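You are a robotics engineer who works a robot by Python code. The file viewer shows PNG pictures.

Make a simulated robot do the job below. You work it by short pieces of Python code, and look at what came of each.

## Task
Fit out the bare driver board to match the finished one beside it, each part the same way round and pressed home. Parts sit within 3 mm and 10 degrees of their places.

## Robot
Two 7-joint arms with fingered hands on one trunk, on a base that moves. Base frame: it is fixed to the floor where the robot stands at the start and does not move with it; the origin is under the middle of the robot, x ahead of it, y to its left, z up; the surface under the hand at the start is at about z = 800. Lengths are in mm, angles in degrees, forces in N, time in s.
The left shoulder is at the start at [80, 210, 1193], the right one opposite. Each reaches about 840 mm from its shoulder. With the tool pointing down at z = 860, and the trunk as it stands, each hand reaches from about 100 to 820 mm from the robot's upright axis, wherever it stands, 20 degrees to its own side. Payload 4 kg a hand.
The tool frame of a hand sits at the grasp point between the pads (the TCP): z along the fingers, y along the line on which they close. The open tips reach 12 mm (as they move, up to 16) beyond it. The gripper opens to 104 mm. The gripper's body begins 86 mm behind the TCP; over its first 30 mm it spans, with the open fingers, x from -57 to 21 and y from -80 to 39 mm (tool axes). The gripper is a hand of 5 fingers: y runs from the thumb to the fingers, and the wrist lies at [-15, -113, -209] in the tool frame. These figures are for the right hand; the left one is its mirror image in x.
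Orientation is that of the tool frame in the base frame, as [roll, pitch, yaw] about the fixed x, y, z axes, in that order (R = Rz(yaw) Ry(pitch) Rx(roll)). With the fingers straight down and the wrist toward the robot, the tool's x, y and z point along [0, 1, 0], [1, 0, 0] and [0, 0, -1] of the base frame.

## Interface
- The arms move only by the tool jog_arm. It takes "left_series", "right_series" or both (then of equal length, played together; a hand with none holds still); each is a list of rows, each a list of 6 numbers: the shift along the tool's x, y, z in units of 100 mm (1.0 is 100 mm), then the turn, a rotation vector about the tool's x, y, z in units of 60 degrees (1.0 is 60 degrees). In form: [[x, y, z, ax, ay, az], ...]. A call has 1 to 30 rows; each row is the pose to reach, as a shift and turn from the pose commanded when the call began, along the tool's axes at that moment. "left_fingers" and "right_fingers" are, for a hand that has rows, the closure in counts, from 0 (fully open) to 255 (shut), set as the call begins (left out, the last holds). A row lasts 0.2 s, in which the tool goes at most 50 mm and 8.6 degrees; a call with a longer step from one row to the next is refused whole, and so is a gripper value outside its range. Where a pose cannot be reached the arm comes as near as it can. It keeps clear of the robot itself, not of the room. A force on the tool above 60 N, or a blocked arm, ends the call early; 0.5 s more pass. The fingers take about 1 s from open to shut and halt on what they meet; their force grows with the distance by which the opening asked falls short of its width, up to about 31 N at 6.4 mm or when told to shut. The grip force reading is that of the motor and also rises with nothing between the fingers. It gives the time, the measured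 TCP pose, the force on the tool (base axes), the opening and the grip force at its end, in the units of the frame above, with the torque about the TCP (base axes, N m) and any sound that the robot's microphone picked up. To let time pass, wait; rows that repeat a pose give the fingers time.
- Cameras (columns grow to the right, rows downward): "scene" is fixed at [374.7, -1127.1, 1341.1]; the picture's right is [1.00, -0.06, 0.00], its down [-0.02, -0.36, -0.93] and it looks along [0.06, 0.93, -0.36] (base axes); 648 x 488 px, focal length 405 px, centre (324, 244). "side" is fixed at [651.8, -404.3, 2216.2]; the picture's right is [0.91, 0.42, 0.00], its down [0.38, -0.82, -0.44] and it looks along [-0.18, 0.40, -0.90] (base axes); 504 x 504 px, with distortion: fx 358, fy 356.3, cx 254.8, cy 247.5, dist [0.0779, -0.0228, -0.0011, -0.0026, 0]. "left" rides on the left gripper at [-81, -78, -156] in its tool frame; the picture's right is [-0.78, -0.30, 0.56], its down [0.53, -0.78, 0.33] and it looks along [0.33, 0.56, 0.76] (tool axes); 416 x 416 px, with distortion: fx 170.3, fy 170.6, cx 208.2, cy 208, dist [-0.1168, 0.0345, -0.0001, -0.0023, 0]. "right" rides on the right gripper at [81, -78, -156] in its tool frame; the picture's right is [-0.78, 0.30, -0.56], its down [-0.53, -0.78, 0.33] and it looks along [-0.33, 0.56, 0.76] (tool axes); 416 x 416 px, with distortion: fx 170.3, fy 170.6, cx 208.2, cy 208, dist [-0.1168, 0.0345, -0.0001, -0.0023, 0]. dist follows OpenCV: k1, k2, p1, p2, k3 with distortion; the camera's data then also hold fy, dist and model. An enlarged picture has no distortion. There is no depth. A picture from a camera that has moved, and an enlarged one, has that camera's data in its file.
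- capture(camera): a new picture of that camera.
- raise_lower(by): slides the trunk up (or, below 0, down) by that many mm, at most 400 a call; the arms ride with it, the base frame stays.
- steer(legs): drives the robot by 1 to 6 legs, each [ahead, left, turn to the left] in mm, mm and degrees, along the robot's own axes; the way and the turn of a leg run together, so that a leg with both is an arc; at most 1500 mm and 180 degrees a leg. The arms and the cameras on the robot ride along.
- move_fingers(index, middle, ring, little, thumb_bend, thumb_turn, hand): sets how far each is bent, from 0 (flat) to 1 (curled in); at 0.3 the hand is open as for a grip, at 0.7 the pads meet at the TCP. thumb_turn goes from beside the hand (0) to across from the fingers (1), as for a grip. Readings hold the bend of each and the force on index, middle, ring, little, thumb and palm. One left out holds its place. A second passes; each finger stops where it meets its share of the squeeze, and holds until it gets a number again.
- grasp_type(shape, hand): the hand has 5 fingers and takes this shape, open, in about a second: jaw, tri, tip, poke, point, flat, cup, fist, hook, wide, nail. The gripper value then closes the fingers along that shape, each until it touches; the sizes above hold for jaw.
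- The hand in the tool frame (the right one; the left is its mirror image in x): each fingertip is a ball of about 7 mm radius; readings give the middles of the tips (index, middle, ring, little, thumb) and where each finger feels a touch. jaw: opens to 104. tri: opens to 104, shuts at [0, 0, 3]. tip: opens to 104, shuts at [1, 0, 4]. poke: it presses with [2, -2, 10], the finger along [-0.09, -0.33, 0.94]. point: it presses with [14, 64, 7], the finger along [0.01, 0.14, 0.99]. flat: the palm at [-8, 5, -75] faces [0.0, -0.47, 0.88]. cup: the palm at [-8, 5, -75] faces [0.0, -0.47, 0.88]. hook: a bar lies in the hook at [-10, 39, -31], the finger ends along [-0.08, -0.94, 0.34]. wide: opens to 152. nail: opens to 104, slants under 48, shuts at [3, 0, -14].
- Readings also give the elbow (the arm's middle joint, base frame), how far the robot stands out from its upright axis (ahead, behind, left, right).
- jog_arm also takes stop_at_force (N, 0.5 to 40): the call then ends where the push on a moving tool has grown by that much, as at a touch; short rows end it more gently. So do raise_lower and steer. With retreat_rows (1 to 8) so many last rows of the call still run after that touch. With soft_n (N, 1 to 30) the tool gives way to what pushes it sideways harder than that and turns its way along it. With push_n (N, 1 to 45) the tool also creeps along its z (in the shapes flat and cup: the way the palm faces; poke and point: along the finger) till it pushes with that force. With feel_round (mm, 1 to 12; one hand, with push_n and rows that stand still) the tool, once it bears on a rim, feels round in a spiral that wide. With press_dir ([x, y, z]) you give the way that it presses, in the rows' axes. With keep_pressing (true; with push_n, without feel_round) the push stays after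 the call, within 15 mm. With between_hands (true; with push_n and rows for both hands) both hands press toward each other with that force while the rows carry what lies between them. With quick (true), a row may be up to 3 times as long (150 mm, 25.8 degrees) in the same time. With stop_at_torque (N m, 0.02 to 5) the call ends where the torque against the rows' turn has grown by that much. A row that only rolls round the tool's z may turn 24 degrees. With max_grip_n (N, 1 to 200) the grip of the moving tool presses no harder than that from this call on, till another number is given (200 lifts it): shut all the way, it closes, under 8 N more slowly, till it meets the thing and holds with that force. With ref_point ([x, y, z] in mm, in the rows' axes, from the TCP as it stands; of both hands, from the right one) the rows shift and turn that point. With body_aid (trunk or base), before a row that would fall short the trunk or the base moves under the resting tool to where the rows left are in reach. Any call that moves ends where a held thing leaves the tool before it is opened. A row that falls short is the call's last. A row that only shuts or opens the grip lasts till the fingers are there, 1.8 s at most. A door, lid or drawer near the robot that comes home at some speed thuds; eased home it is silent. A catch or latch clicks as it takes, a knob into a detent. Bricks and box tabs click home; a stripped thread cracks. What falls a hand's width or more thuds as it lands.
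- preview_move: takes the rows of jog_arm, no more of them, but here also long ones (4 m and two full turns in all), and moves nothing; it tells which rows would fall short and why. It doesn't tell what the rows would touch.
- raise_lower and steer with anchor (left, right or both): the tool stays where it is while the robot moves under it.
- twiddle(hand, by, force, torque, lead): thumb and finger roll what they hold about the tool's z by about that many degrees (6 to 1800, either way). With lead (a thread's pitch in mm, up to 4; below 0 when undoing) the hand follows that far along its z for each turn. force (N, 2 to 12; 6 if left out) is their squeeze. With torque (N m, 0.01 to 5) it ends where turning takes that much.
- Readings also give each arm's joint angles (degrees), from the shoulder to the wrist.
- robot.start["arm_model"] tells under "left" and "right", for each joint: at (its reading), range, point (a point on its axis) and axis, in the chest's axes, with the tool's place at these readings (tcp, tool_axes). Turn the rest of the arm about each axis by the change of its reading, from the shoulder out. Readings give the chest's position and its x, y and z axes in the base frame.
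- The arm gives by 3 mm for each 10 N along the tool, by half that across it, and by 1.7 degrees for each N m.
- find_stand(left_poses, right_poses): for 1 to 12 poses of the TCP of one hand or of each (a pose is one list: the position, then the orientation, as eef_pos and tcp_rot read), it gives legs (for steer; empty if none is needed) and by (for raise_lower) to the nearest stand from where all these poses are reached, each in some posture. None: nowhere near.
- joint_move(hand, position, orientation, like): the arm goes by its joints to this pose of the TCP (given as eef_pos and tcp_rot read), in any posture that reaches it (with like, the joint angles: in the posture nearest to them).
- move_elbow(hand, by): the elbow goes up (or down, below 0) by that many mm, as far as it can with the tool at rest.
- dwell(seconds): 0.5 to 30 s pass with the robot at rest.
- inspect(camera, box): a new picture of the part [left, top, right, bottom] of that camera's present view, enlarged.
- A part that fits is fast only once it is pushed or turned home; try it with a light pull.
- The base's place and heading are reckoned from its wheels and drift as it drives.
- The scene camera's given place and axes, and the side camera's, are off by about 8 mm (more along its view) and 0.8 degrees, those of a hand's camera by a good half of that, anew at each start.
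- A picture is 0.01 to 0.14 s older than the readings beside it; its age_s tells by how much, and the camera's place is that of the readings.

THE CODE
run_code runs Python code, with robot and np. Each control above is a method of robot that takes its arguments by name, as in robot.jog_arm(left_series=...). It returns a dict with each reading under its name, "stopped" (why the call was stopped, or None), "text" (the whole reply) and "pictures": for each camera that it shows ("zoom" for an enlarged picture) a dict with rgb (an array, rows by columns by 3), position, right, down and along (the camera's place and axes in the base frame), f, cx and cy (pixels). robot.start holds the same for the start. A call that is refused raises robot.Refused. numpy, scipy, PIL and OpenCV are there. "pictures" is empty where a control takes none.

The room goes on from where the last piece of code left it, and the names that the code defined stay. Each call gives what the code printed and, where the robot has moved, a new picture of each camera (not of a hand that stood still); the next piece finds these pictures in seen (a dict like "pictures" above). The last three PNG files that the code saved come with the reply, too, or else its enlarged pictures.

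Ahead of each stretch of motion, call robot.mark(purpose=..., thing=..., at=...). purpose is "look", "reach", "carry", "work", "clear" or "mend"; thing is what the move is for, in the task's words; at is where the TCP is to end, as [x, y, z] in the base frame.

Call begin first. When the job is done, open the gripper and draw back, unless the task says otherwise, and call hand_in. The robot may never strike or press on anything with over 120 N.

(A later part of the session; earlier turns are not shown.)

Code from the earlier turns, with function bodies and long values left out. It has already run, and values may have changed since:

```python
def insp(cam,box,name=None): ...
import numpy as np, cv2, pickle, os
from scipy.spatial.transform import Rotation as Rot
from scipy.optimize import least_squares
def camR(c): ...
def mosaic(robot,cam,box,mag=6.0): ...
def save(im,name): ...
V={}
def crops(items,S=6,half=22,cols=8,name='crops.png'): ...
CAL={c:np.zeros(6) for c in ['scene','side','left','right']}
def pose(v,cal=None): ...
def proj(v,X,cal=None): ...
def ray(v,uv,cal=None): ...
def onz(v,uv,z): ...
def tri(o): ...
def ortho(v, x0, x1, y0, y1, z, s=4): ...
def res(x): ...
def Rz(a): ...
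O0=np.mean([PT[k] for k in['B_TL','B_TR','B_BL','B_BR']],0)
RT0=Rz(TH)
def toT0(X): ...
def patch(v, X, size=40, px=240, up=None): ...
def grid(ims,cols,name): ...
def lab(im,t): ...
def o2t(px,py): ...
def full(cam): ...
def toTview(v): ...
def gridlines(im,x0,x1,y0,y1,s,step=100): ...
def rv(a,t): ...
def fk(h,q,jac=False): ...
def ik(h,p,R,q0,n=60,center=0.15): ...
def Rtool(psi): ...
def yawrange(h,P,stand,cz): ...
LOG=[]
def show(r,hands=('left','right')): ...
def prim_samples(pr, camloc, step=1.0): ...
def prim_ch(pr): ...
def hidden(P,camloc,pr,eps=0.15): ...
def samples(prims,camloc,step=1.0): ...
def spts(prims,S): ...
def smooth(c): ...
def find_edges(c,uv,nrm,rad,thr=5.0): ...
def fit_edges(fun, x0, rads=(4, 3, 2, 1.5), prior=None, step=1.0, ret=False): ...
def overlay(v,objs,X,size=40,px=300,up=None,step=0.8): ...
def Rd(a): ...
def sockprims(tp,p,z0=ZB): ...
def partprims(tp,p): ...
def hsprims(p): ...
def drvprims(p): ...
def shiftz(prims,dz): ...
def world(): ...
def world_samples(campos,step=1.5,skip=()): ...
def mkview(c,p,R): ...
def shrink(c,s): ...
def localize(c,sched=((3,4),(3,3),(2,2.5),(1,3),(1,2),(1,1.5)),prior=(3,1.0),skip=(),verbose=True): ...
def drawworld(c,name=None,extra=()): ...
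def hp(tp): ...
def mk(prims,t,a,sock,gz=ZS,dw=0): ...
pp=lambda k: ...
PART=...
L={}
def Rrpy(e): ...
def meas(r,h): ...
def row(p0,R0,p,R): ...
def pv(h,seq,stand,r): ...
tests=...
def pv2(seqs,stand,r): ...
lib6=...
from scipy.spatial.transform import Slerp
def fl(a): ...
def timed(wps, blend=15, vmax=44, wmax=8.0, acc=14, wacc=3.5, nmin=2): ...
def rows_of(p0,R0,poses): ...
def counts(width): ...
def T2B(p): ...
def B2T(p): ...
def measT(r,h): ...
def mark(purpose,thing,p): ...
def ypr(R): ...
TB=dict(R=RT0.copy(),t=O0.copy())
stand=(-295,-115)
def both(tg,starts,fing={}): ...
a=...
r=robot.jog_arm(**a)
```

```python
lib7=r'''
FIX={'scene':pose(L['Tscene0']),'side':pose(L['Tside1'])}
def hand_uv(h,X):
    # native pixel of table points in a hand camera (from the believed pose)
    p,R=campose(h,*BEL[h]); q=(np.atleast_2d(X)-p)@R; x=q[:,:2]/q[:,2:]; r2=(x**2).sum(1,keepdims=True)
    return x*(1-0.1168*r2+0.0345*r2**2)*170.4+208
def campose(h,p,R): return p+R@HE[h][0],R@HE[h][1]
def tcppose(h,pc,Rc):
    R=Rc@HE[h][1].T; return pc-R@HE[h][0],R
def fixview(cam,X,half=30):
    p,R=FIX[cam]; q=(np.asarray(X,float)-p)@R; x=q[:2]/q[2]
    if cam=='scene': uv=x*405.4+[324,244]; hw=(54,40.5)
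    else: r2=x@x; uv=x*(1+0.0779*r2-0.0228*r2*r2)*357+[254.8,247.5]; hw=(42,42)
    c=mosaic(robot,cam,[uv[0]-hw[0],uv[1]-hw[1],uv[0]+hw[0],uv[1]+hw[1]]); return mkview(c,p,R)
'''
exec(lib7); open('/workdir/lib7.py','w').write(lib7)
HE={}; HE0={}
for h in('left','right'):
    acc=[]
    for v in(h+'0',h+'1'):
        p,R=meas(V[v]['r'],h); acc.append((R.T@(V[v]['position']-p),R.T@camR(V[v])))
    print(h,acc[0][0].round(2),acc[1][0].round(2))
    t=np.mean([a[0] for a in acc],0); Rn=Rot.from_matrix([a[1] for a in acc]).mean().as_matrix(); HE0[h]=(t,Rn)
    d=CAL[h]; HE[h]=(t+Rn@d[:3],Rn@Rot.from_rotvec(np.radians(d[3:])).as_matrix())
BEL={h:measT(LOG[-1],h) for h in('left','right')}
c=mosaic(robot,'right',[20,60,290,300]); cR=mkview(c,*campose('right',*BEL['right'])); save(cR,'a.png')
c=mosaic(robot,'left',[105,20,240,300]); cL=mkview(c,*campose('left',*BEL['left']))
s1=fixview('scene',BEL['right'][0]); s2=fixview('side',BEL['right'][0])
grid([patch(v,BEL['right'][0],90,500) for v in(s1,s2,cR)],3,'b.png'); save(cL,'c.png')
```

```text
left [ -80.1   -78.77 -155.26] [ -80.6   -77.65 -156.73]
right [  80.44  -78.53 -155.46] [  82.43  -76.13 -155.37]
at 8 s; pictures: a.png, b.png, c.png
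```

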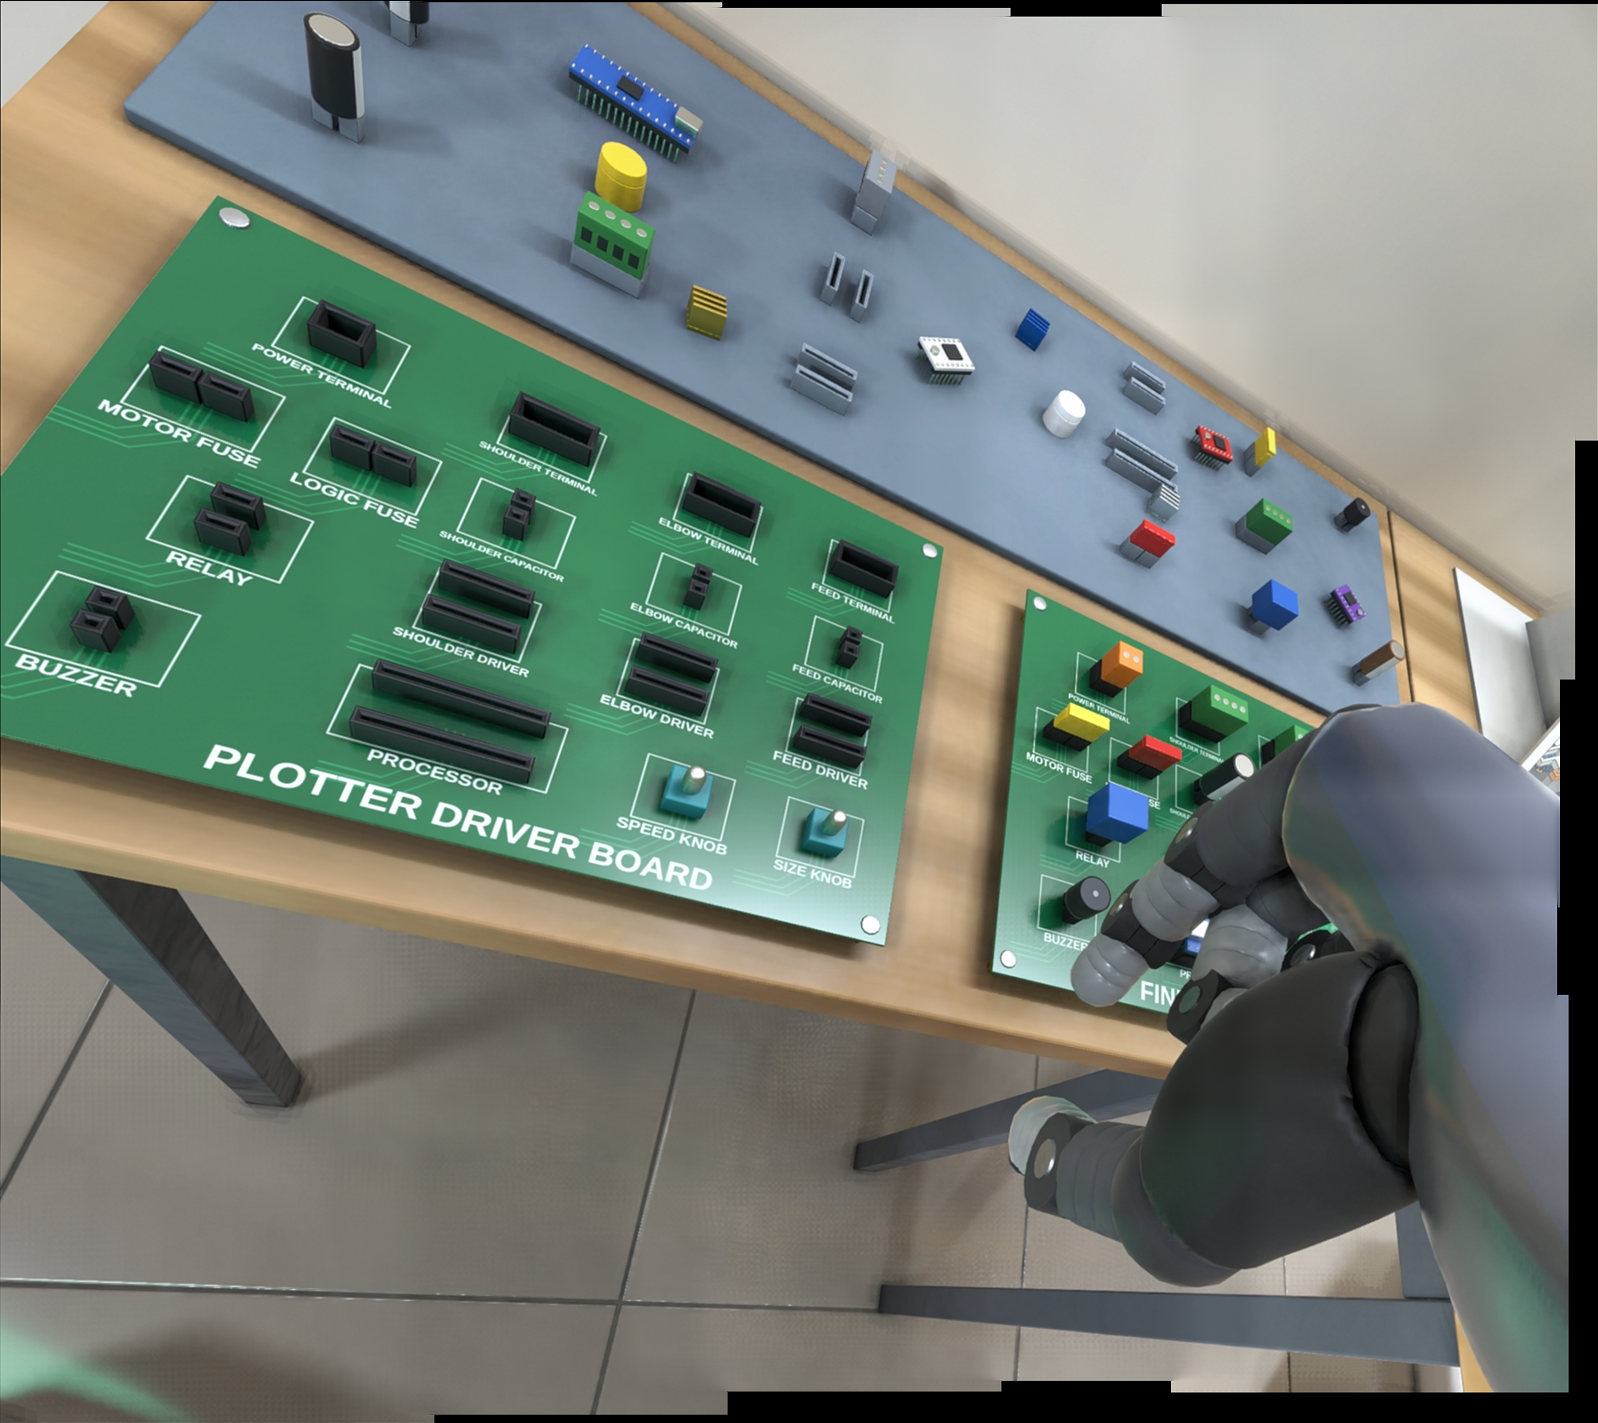

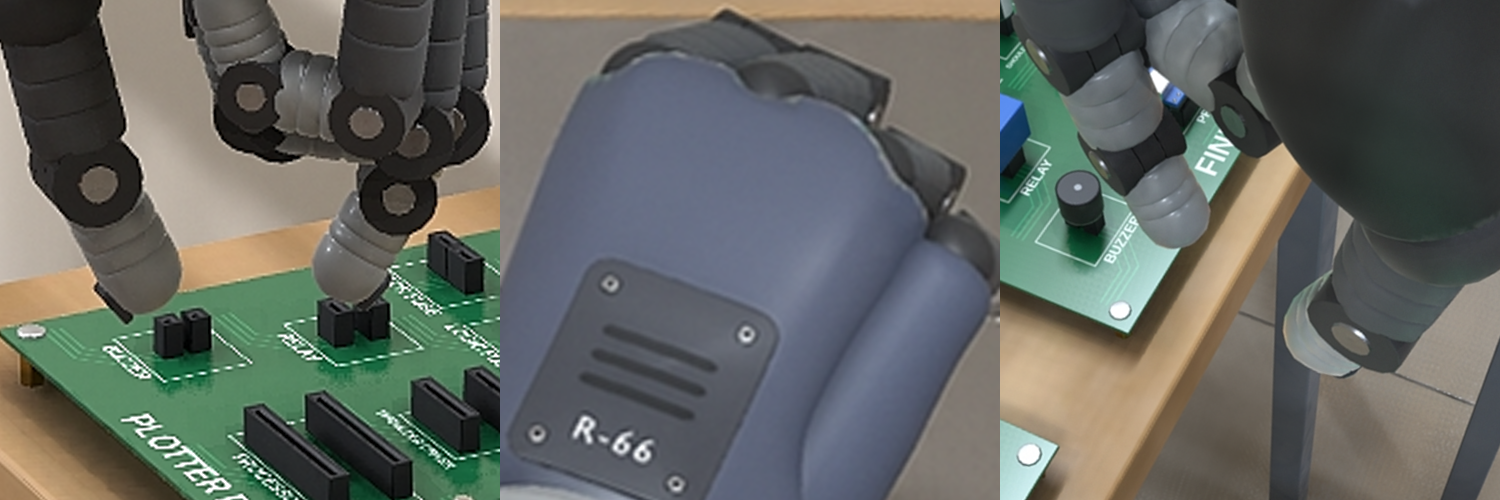

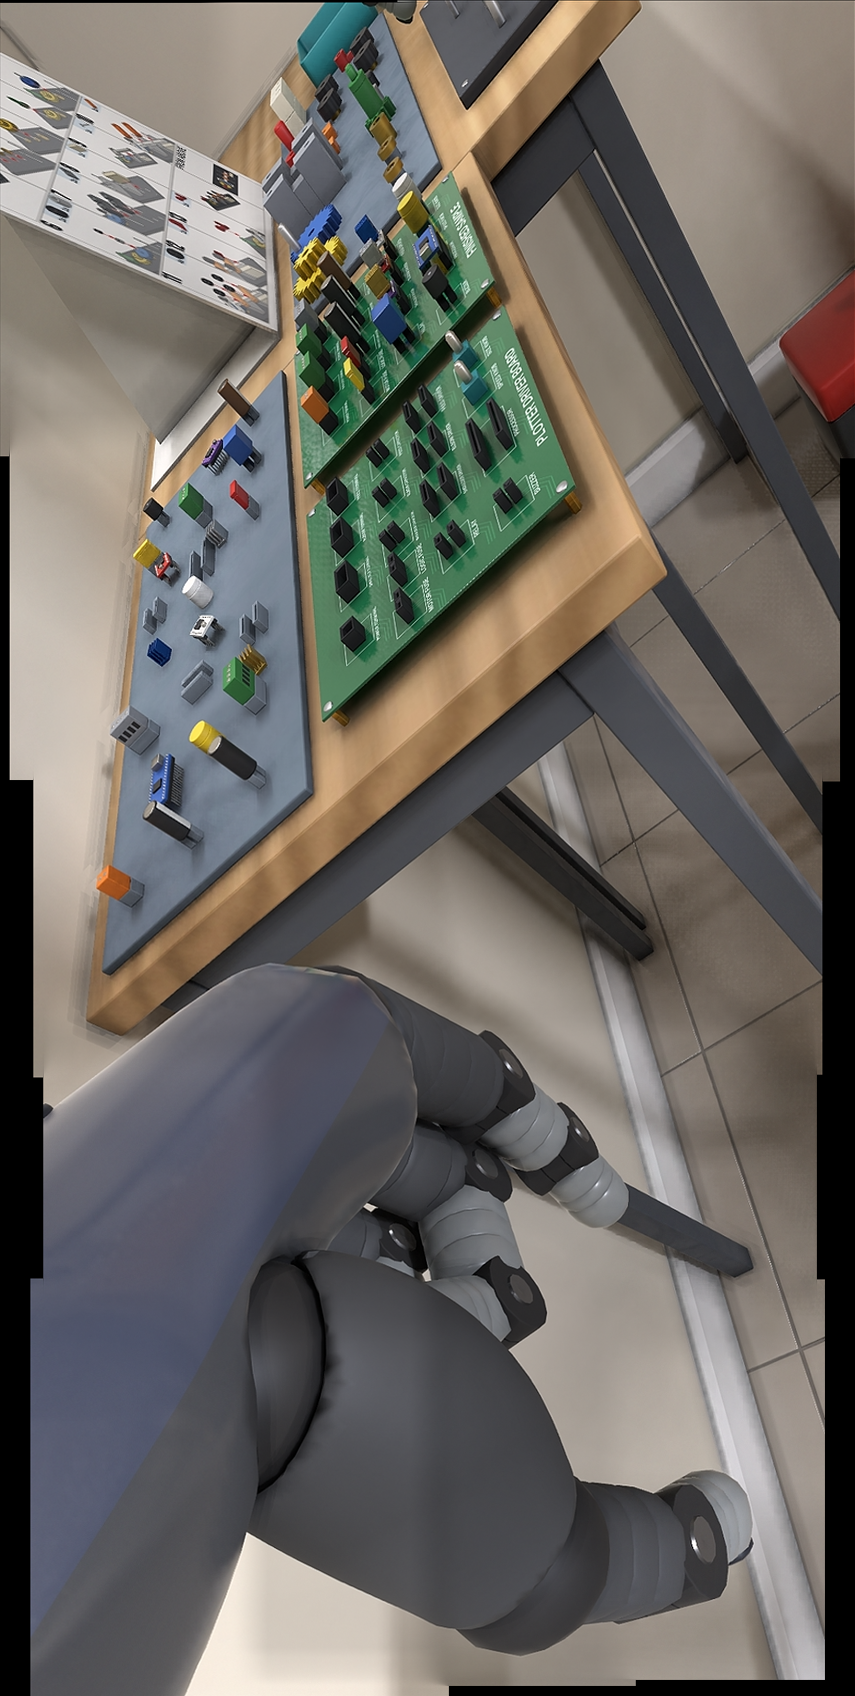

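```python
def handmask(c,h):
    # rough outline of the hand in normalised image coordinates
    poly=np.array([(1060,1000),(1075,930),(1190,790),(1330,695),(1430,690),(1700,800),(2600,1000),(2600,2400),(1500,2400),(1400,1260),(1180,1300),(1010,1220),(995,1100)],float)
    n=(poly-MREF[1:])/MREF[0]
    if h=='left': n[:,0]*=-1
    m=np.full(c['rgb'].shape[:2],255,np.uint8); cv2.fillPoly(m,[np.round(n*c['f']+[c['cx'],c['cy']]).astype(np.int32)],0)
    blk=cv2.dilate((c['rgb'].max(2)==0).astype(np.uint8)*cv2.erode((c['rgb'].max(2)==0).astype(np.uint8),np.ones((5,5),np.uint8)),np.ones((21,21),np.uint8)); m[blk>0]=0
    c['mask']=m; return c
MREF=np.array([cR['f'],cR['cx'],cR['cy']])
lR=localize(handmask(cR,'right'),sched=((6,4),(4,4),(3,3),(2,2.5),(1,3),(1,2),(1,1.5))); lL=localize(handmask(cL,'left'),sched=((6,4),(4,4),(3,3),(2,2.5),(1,3),(1,2),(1,1.5)))
HED={'right':[(robot.start,pose(L['Tright0']),0),(LOG[2],pose(L['Tright1']),0),(LOG[-1],pose(lR),0)],'left':[(robot.start,pose(L['Tleft0']),0),(LOG[2],pose(L['Tleft1']),0),(LOG[-1],pose(lL),0)]}
for h in HED:
    for r_,(pc,Rc),_ in HED[h]:
        p,R=measT(r_,h); print(h,(R.T@(pc-p)).round(2),np.degrees(Rot.from_matrix(R.T@Rc@HE[h][1].T).as_rotvec()).round(2))
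def fit_ball(views,c0,d,r0=7.0,rads=(6,4,3,2),span=80,fixr=False):
    x=np.r_[c0,r0]
    for rad in rads:
        M=[]
        for v in views:
            a=x[:3]-pose(v)[0]; a/=np.linalg.norm(a); e1=d-a*(d@a); e1/=np.linalg.norm(e1); e2=np.cross(a,e1)
            th=np.radians(np.linspace(-span,span,41)); U=np.cos(th)[:,None]*e1+np.sin(th)[:,None]*e2
            uv=proj(v,x[:3]+U*x[3]); n=proj(v,x[:3]+U*(x[3]+.1))-uv; n/=np.linalg.norm(n,axis=1)[:,None]
            vv={k:w for k,w in v.items() if k!='mask'}; off,ok,st=find_edges(vv,uv,n,rad*(1 if v['f']<1500 else .6)); v['sm']=vv['sm']; M.append((U[ok],(uv+off[:,None]*n)[ok],n[ok]))
        def res(y):
            r=np.concatenate([((proj(v,y[:3]+U*y[3])-q)*n).sum(1) for v,(U,q,n) in zip(views,M)]); return np.r_[np.sign(r)*np.sqrt(np.log1p((r/.7)**2)),(y[3]-r0)/(0.01 if fixr else 0.5),(y[:3]-c0)/3]
        x=least_squares(res,x).x
    return x
def drawball(pa,balls):
    im=np.ascontiguousarray(pa['rgb'])
    for b in balls:
        uv=proj(pa,b[:3]); rr=b[3]*pa['f']/np.linalg.norm(b[:3]-pa['position'])
        for t in np.arange(0,6.28,0.1): 
            u,w=uv+rr*np.array([np.cos(t),np.sin(t)])
            if 0<=u<im.shape[1] and 0<=w<im.shape[0]: im[int(w),int(u)]=(0,255,255)
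    return im
p,R=tcppose('right',*pose(lR)); print('tcp vis',p.round(2),ypr(R).round(2),'read',BEL['right'][0].round(2))
pa1=patch(s1,BEL['right'][0],90,500); pa3=patch(cR,BEL['right'][0],90,500); pa3=mkview(pa3,pose(lR)[0],pose(lR)[1]@pose(cR)[1].T@pose(pa3)[1])
bi=fit_ball([s1,lR],tri({'a':(350,268),'b':(172,210)}) if V.update(a=pa1,b=pa3) is None else 0,R@np.array([0,-.45,.9]))
bt=fit_ball([s1,lR],tri({'a':(141,271),'b':(328,332)}),R@np.array([0,.45,.9]),span=60)
print('index',(R.T@(bi[:3]-p)).round(2),bi[3].round(2),'thumb',(R.T@(bt[:3]-p)).round(2),bt[3].round(2))
grid([drawball(patch(v,p,70,600),[bi,bt]) for v in(s1,lR)],2,'a.png')
```

```text
loc d [-0.06 -0.61 -0.81  0.05  0.02  0.08] n 5362 rms 0.40 inl 0.70
loc d [ 1.89 -0.57  0.04  0.11  0.21 -0.04] n 7723 rms 0.36 inl 0.77
right [  80.22  -79.35 -158.67] [-0.01  0.05 -0.06]
right [  81.88  -78.74 -158.17] [ 0.04  0.04 -0.05]
right [  80.91  -78.21 -157.67] [ 0.03  0.04 -0.08]
left [ -79.26  -73.92 -151.97] [ 0.04 -0.11  0.04]
left [ -79.    -73.3  -152.66] [ 0.04 -0.1   0.05]
left [ -78.16  -73.18 -152.77] [ 0.13 -0.2   0.04]
tcp vis [-143.49 -121.86  930.49] [-18.71   0.13   0.04] read [-143.52 -121.44  931.4 ]
index [ 1.68 18.16  3.87] 6.71 thumb [  1.63 -20.01   2.61] 7.53
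at 8 s; pictures: a.png
```

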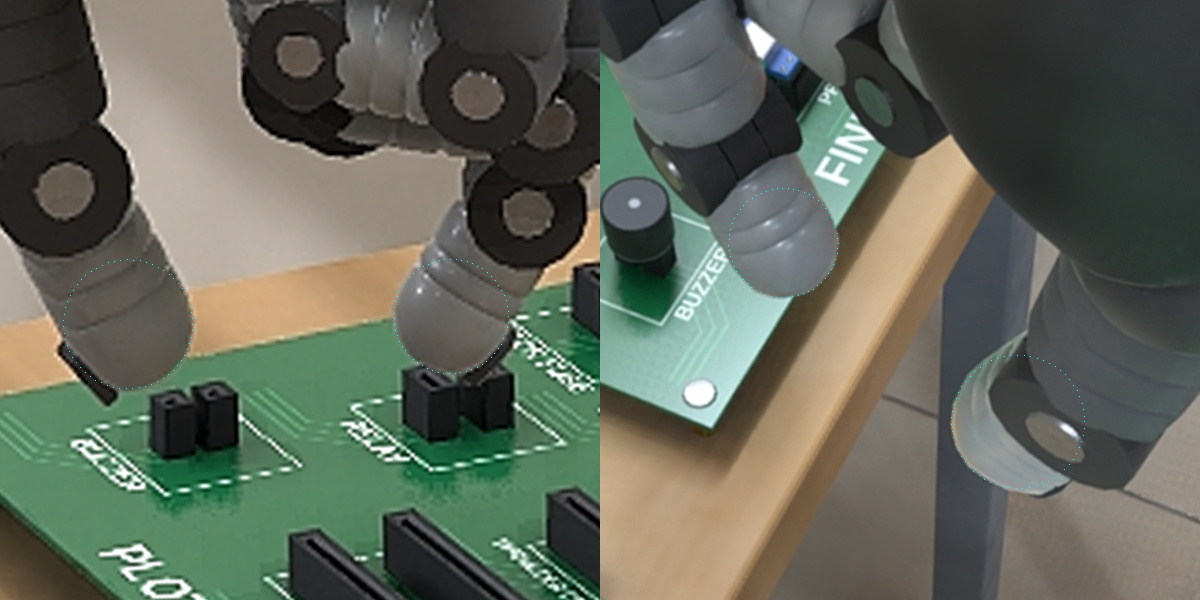

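```python
HE['right']=(HE['right'][0]-np.array([1.65,-0.5,0]),HE['right'][1])
def robT(r):
    x,y,th=r['robot x, y, heading']; p=B2T([x,y,0]); return np.array([p[0],p[1],th-np.degrees(np.arctan2(TB['R'][1,0],TB['R'][0,0]))])
def leg(cur,goal):
    d=np.r_[np.array(goal[:2])-cur[:2],0]; dt=np.radians(goal[2]-cur[2]); v=Rz(-np.radians(cur[2])-dt/2)@d/np.sinc(dt/2/np.pi); return fl([v[0],v[1],np.degrees(dt)])
cur=robT(LOG[-1]); l1=leg(cur,(-410,-115,0)); print(cur,l1)
mark('reach','green terminal',[90,-295,930])
r=robot.steer(legs=[l1]); LOG.append(r); print(r['stopped'],robT(r),r['robot x, y, heading']); show(r)
```

```text
[-556.39639127  209.49589076  -18.99513858] [198.84274, -297.25107, 18.99514]
None [-410.75212523 -123.0913125    -0.49513858] [246.4, -267.0, 18.4]
t 10.7 stopped None
left pos [445.3, 298.2, 879.1] rot [180.0, -0.2, 43.4] F [-0.4, 0.3, 0.5] T [-0.03, -0.02, 0.0] w 55.5 gf 0.1
   tips [[-0.6, 34.8, 3.4], [8.2, -3.1, -48.1], [25.4, -6.9, -54.5], [36.3, -8.7, -61.8], [0.7, -35.7, 2.6]] ff [0.0, 0.0, 0.1, 0.0, 0.1, 0.1] bend [0.48, 0.93, 0.95, 0.96, 0.49, 1.0]
   q [48.7, 34.9, 13.8, 58.5, 24.3, -112.6, -118.4] elbow [323.9, 95.4, 1055.1] chest [250.3, -269.7, 1312.9]
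right pos [778.5, -282.3, 931.7] rot [-179.9, 0.0, 108.5] F [0.2, 0.4, -0.3] T [-0.02, -0.05, 0.01] w 25.1 gf 0.1
   tips [[0.5, 19.3, 4.3], [-8.5, -3.1, -47.6], [-25.6, -6.9, -55.1], [-35.6, -8.0, -62.6], [0.0, -19.9, 3.0]] ff [0.0, 0.1, 0.0, 0.0, 0.0, 0.1] bend [0.61, 0.93, 0.95, 0.96, 0.6, 1.0]
   q [4.5, 10.0, -8.2, 101.3, -1.0, -74.3, 4.1] elbow [420.6, -440.8, 1014.2] chest [250.3, -269.7, 1312.9]
at 11 s; pictures: scene, right, left, side
```

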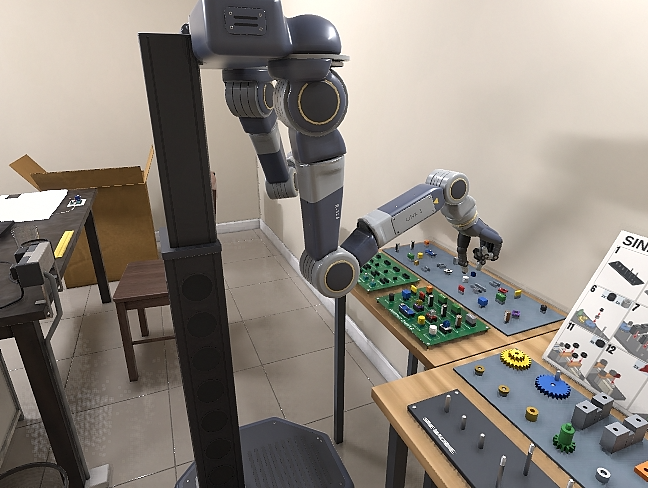

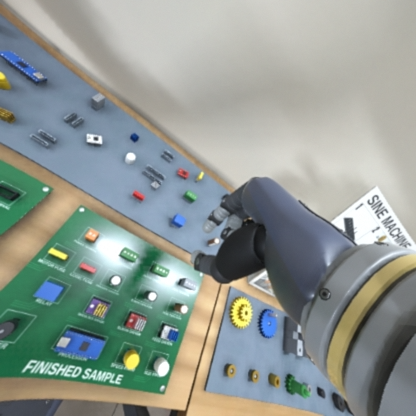

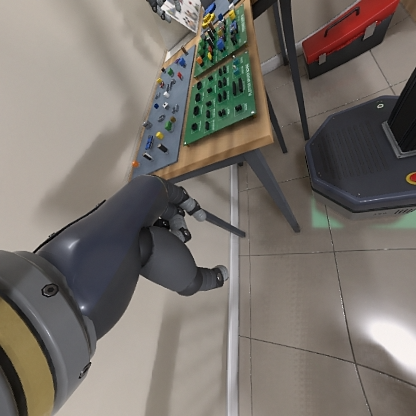

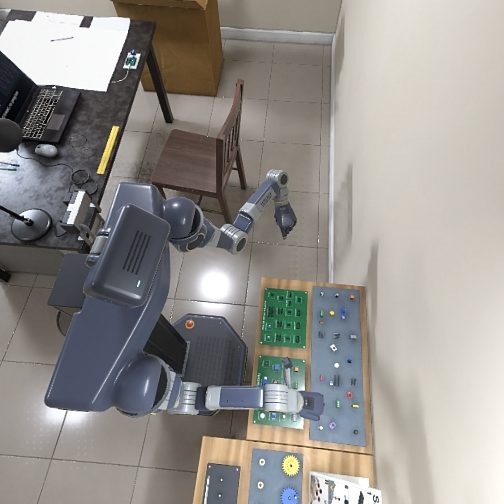

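```python
COARSE=((12,4),(8,4),(6,4),(4,4),(3,3),(2,2.5),(1,3),(1,2),(1,1.5))
BEL={h:measT(LOG[-1],h) for h in('left','right')}
c=mosaic(robot,'right',[20,90,230,370]); cR=handmask(mkview(c,*campose('right',*BEL['right'])),'right')
lR=localize(cR,sched=COARSE,prior=(20,3)); drawworld(lR,'a.png')
p,R=tcppose('right',*pose(lR)); print(p.round(1),ypr(R).round(2),BEL['right'][0].round(1),ypr(BEL['right'][1]).round(2))
```

```text
loc d [-2.05  6.72 -0.61  0.03  0.02  0.27] n 4226 rms 0.43 inl 0.63
[  86.  -302.7  931. ] [-0.12  0.12  0.03] [  87.7 -309.9  931.7] [-0.4  0.1 -0. ]
at 11 s; pictures: a.png
```

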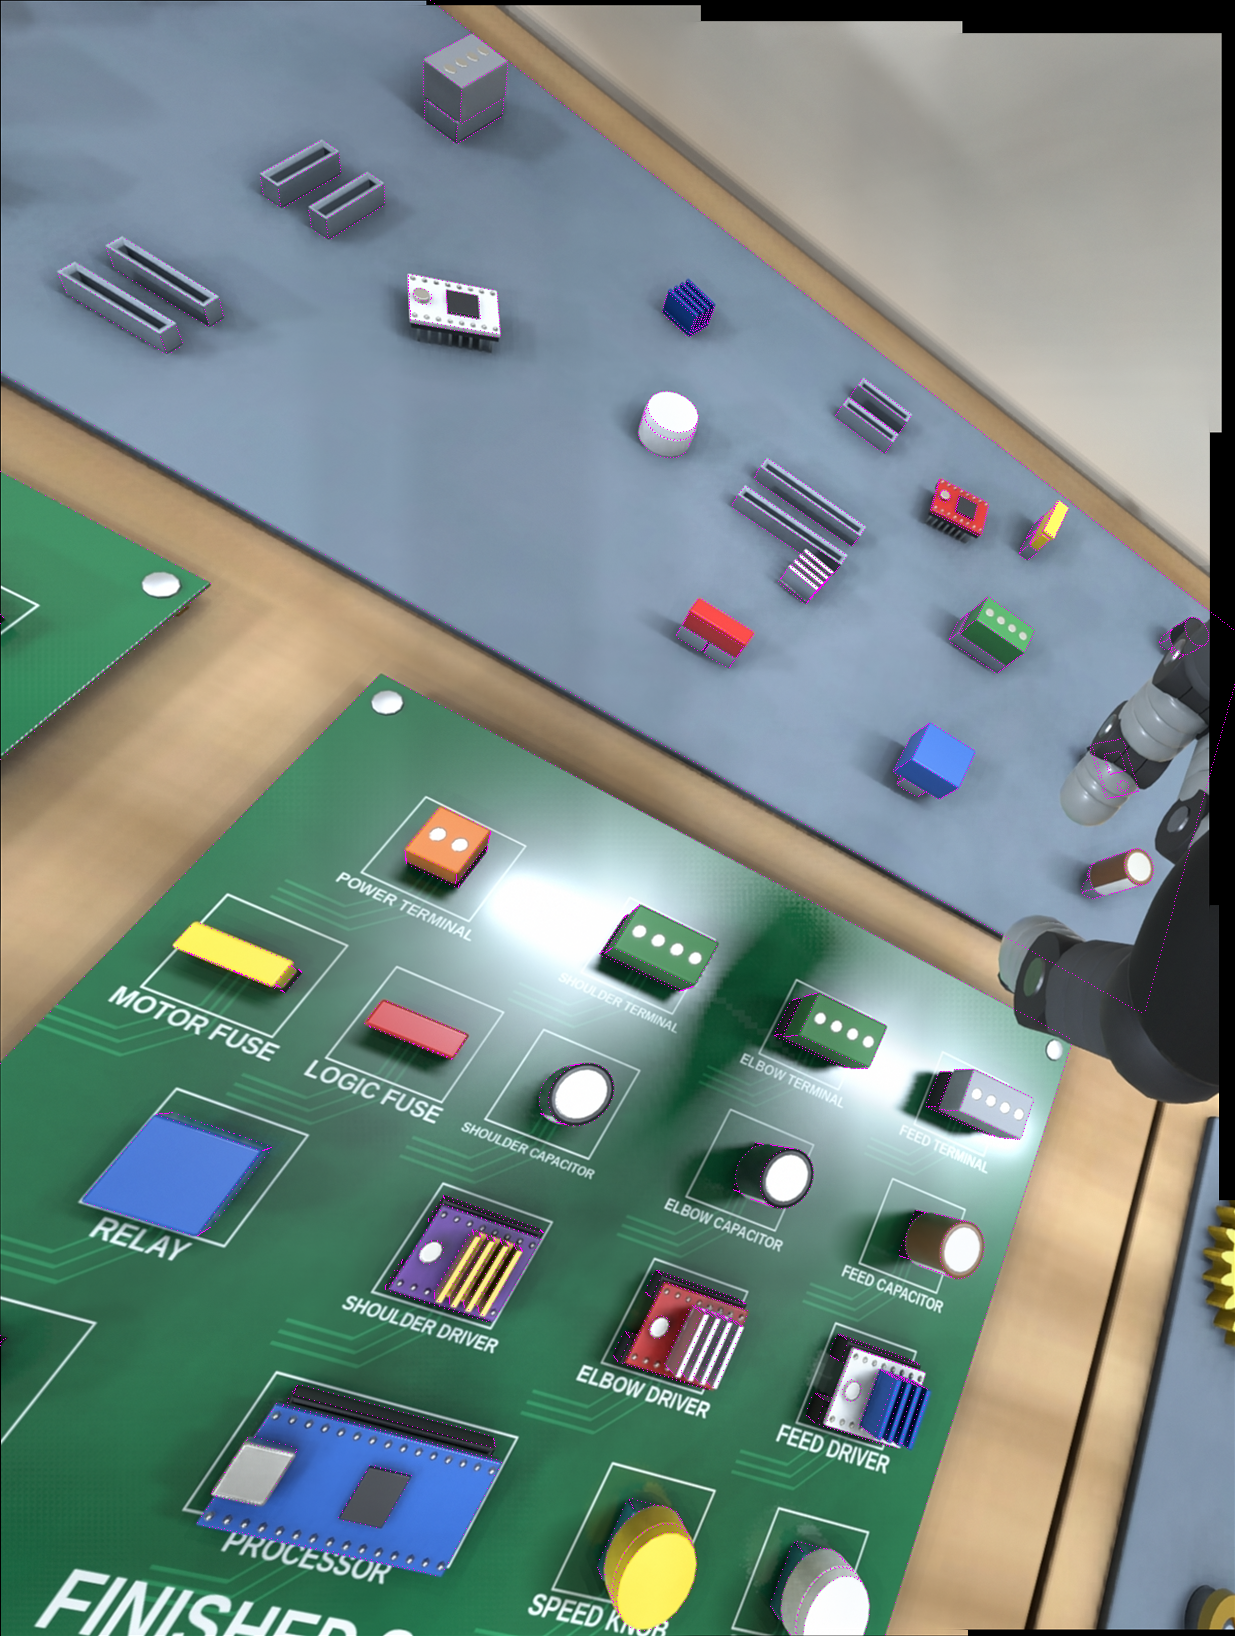

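```python
V['close1']=lR
mark('reach','green terminal',[203,-296,931])
r=robot.steer(legs=[[117,6,0]]); LOG.append(r); print(r['stopped'],robT(r),r['robot x, y, heading']); show(r)
def reanchor(r,h,pT,RT):
    p,R=meas(r,h); dth=np.radians(ypr(R)[0]-ypr(RT)[0]); TB['R']=Rz(dth); t=p-TB['R']@pT; TB['t']=t
reanchor(LOG[-2],'right',p,R)
BEL={h:measT(LOG[-1],h) for h in('left','right')}
c=mosaic(robot,'right',[20,90,230,370]); cR=handmask(mkview(c,*campose('right',*BEL['right'])),'right')
lR=localize(cR,sched=COARSE,prior=(20,3)); 
p,R=tcppose('right',*pose(lR)); print(p.round(1),ypr(R).round(2),BEL['right'][0].round(1),ypr(BEL['right'][1]).round(2))
reanchor(LOG[-1],'right',p,R); BEL={'right':(p,R),'left':measT(LOG[-1],'left')}; V['close2']=lR
c=mosaic(robot,'left',[150,10,330,190]); cL=handmask(mkview(c,*campose('left',*BEL['left'])),'left')
lL=localize(cL,sched=COARSE,prior=(20,3)); p,R=tcppose('left',*pose(lL)); print(p.round(1),ypr(R).round(2),BEL['left'][0].round(1),ypr(BEL['left'][1]).round(2))
drawworld(lR,'a.png'); drawworld(lL,'b.png')
```

```text
None [-294.36374203 -121.49624016   -0.39513858] [356.0, -227.8, 18.5]
t 12.6 stopped None
left pos [554.9, 340.7, 879.5] rot [180.0, -0.2, 43.4] F [0.0, 0.1, -0.2] T [-0.01, -0.02, -0.01] w 55.5 gf 0.0
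   tips [[-0.6, 34.8, 3.4], [8.2, -3.1, -48.1], [25.4, -6.9, -54.5], [36.3, -8.7, -61.8], [0.7, -35.7, 2.6]] ff [0.1, 0.0, 0.1, 0.0, 0.1, 0.0] bend [0.48, 0.93, 0.95, 0.96, 0.49, 1.0]
   q [48.8, 34.9, 13.8, 58.6, 24.3, -112.6, -118.4] elbow [431.2, 138.7, 1055.9] chest [360.0, -226.4, 1312.3]
right pos [888.9, -238.7, 930.8] rot [-179.9, 0.0, 108.6] F [-0.2, -0.7, 0.1] T [0.0, 0.01, 0.03] w 25.1 gf 0.1
   tips [[0.5, 19.3, 4.3], [-8.5, -3.1, -47.6], [-25.6, -6.9, -55.1], [-35.6, -8.0, -62.6], [0.0, -19.9, 3.0]] ff [0.0, 0.0, 0.1, 0.1, 0.0, 0.0] bend [0.61, 0.93, 0.95, 0.96, 0.6, 1.0]
   q [4.5, 10.0, -8.2, 101.4, -1.1, -74.4, 4.1] elbow [534.4, -396.9, 1013.9] chest [360.0, -226.4, 1312.3]
loc d [ 0.04  0.43  0.9   0.06  0.11 -0.01] n 2350 rms 0.44 inl 0.60
[ 204.3 -296.1  930.8] [-0.03  0.21  0.06] [ 204.5 -296.6  930.1] [-0.02  0.1  -0.  ]
loc d [ 4.05  0.88 -0.97 -0.04  0.25 -0.14] n 5904 rms 0.36 inl 0.76
[ 76.1 360.2 878.1] [-65.37   0.07  -0.05] [ 72.8 359.7 879.5] [-65.23  -0.     0.2 ]
at 13 s; pictures: scene, right, left, side, a.png, b.png
```

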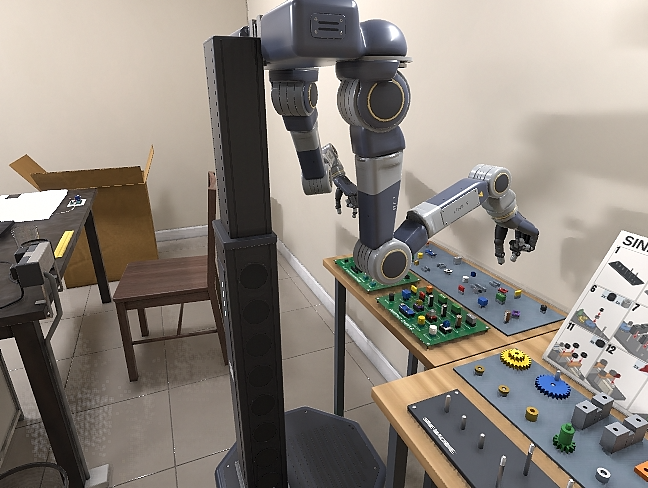

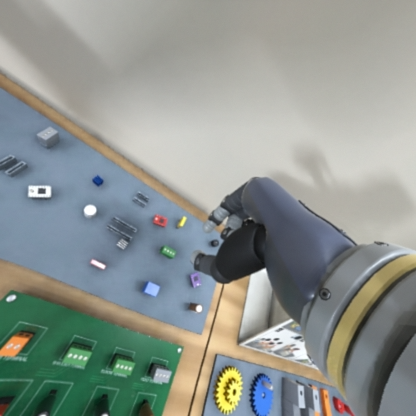

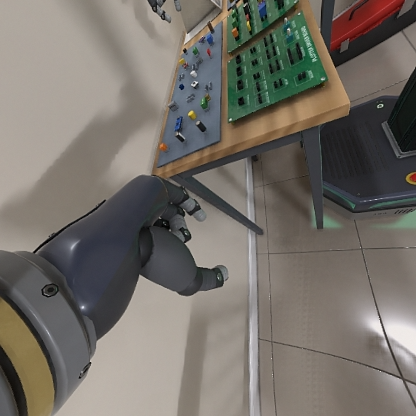

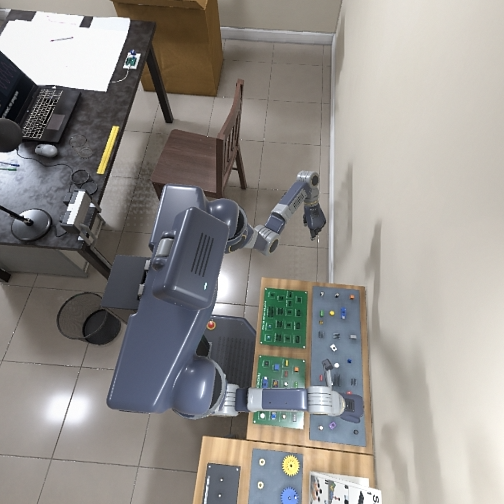

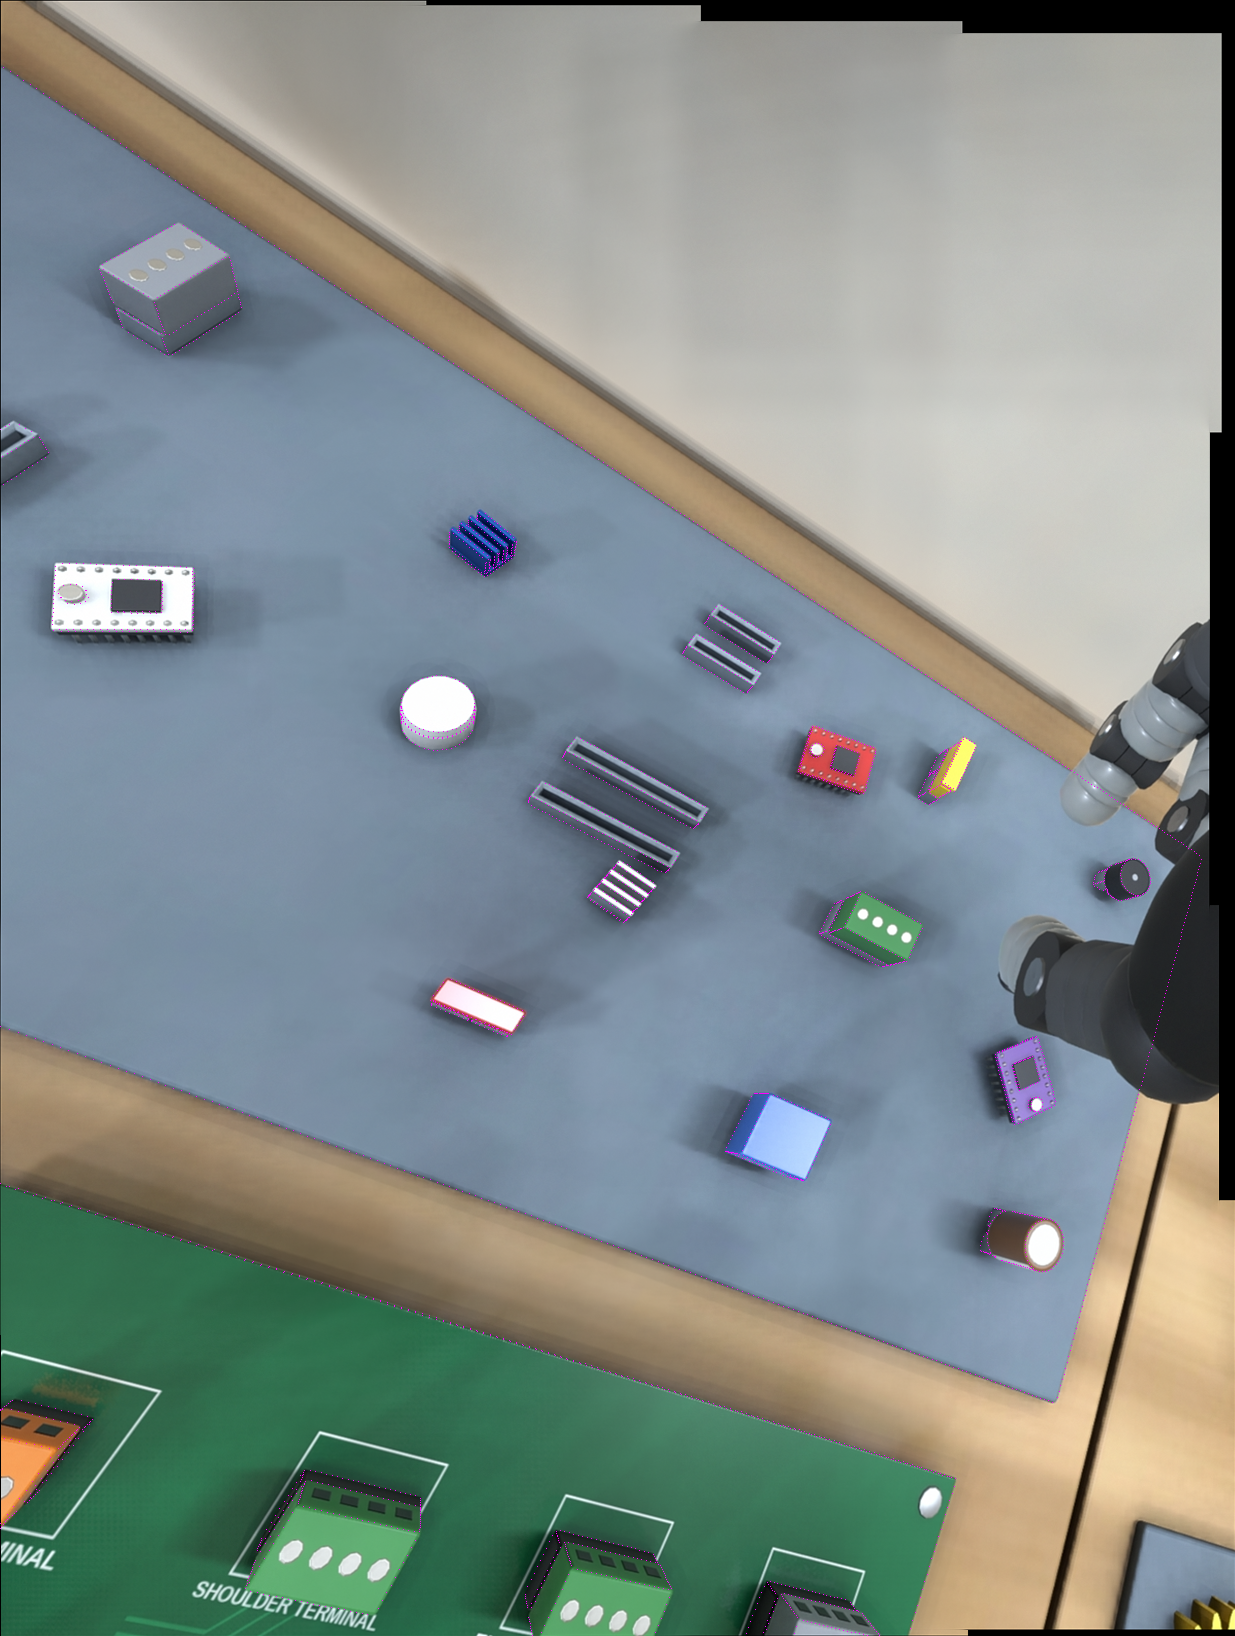

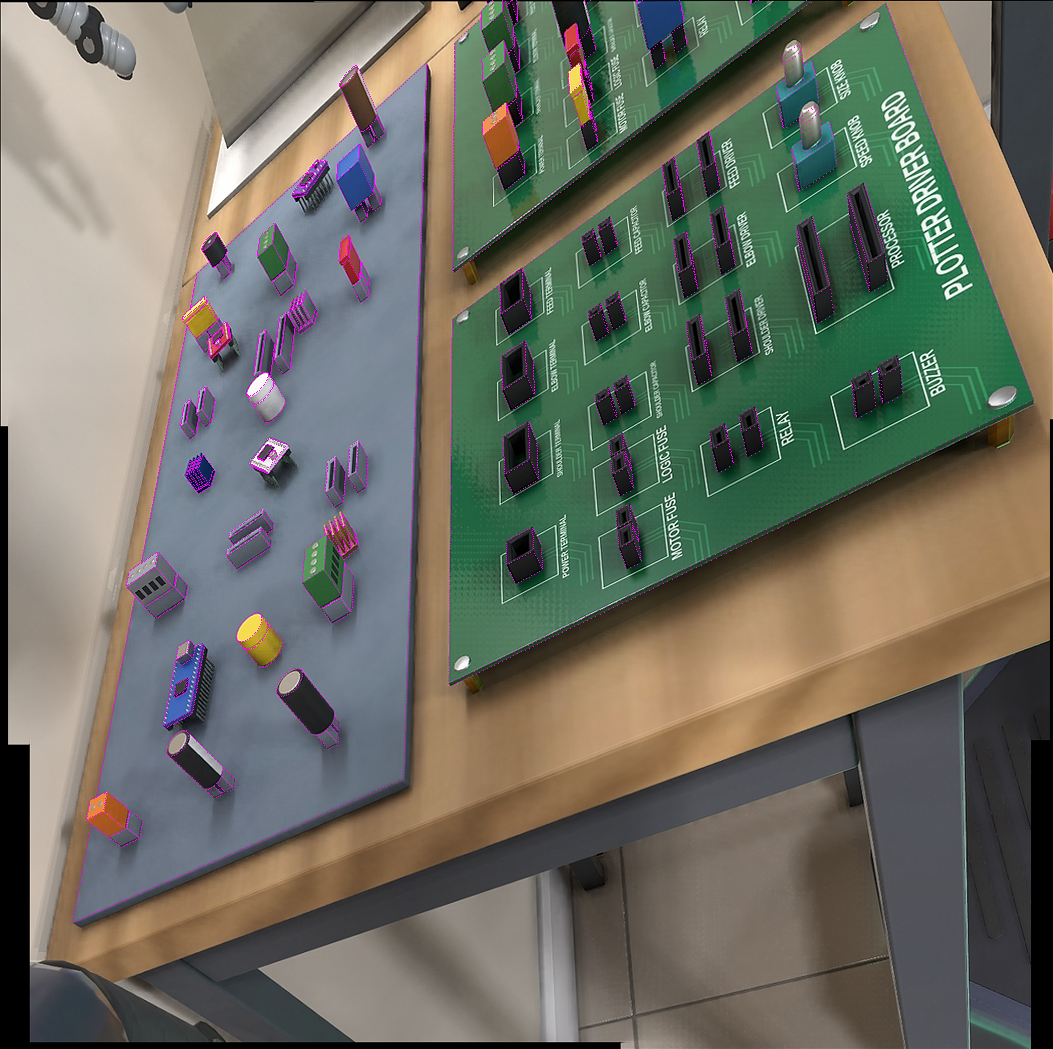

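```python
lib8=r'''
def jog(h,poses,fingers=None,**kw):
    global r
    a={h+'_series':rows_of(*BEL[h],poses)}
    if fingers is not None: a[h+'_fingers']=int(fingers)
    r=robot.jog_arm(**a,**kw); LOG.append(r); BEL[h]=(np.array(poses[-1][0]),poses[-1][1]); 
    p,R=measT(r,h); F=TB['R'].T@np.array(r[h+'_force'])
    extra=[l for l in r['text'].split('\n') if l and not l.startswith(('left_','right_','time','trunk travel','robot x','stands out','chest'))]
    print(f"t{r['time']} n{len(poses)} stop={r['stopped']} read {p.round(1)} {ypr(R).round(1)} F {F.round(1)} w {r[h+'_gripper_width']} gf {r[h+'_gripper_force']} ff {r[h+'_finger forces'][0]},{r[h+'_finger forces'][4]}",extra)
    return r
def path(h,tg,**kw):
    return timed([BEL[h]]+[(np.array(t[:3],float),Rtool(t[3])) if len(t)==4 else t for t in tg],**kw)
def check(h,poses):
    t=robot.preview_move(**{h+'_series':rows_of(*BEL[h],poses)})['text'].split('\n')[0]
    if not t.startswith('every row'): raise RuntimeError(t)
VIS={}; CUR={}; HIST=[]
def look(h,update=True,box=None,skip=()):
    box=box or ([50,100,235,345] if h=='right' else [181,100,366,345])
    p,R=measT(LOG[-1],h); pb,Rb=BEL[h]
    if np.linalg.norm(p-pb)<2.5 and Rot.from_matrix(R.T@Rb).magnitude()<0.01: p=(p+pb)/2
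    c=mosaic(robot,h,box); c=handmask(mkview(c,*campose(h,p,R)),h)
    v=localize(c,sched=((6,4),(4,4),(3,3),(2,2.5),(1,3),(1,2),(1,1.5)),prior=(2,0.3),skip=skip,verbose=False)
    pv,Rv=tcppose(h,*pose(v)); VIS[h]=(pv,Rv); CUR[h]=v; HIST.append((h,len(LOG)-1,pv,Rv,pb,Rb))
    print(f"look {h}: {pv.round(2)} {ypr(Rv).round(2)} off plan {(pv-pb).round(2)} off reading {(pv-measT(LOG[-1],h)[0]).round(1)} n {v['n']} inl {v['inl']:.2f}")
    if update: BEL[h]=(pv,Rv)
    return v
def other(h,X):
    # the resting hand's camera, looking at X
    uv=hand_uv(h,X)[0]; uv=np.clip(uv,40,376); c=mosaic(robot,h,[uv[0]-35,uv[1]-35,uv[0]+34,uv[1]+34]); return mkview(c,*FIX[h])
'''
exec(lib8); open('/workdir/lib8.py','w').write(lib8)
FIX['left']=pose(lL); BEL['left']=tcppose('left',*pose(lL))
h='right'; mark('reach','green terminal',[205,-295,826.5])
jog(h,path(h,[(205,-295,850,0),(205,-295,826.5,0)]))
v=look(h); X=[205,-295,822]
vs=[v,fixview('scene',X),other('left',X)]
grid([overlay(a,[(PART['tg2']['prims'],PART['tg2']['R'],PART['tg2']['t'])],X,70,520) for a in vs],3,'a.png')
```

```text
t14.2 n6 stop=None read [ 205.1 -294.8  827.6] [-0.   0.2  0. ] F [-0.1 -0.2  0.7] w 25.1 gf 0.0 ff 0.0,0.0 ["right joints allow a turn about the tool's z of: [160.0, -170.0]"]
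look right: [ 204.18 -294.54  827.02] [0.1  0.18 0.12] off plan [-0.82  0.46  0.52] off reading [-0.9  0.2 -0.6] n 1205 inl 0.62
at 14 s; pictures: scene, right, side, a.png
```

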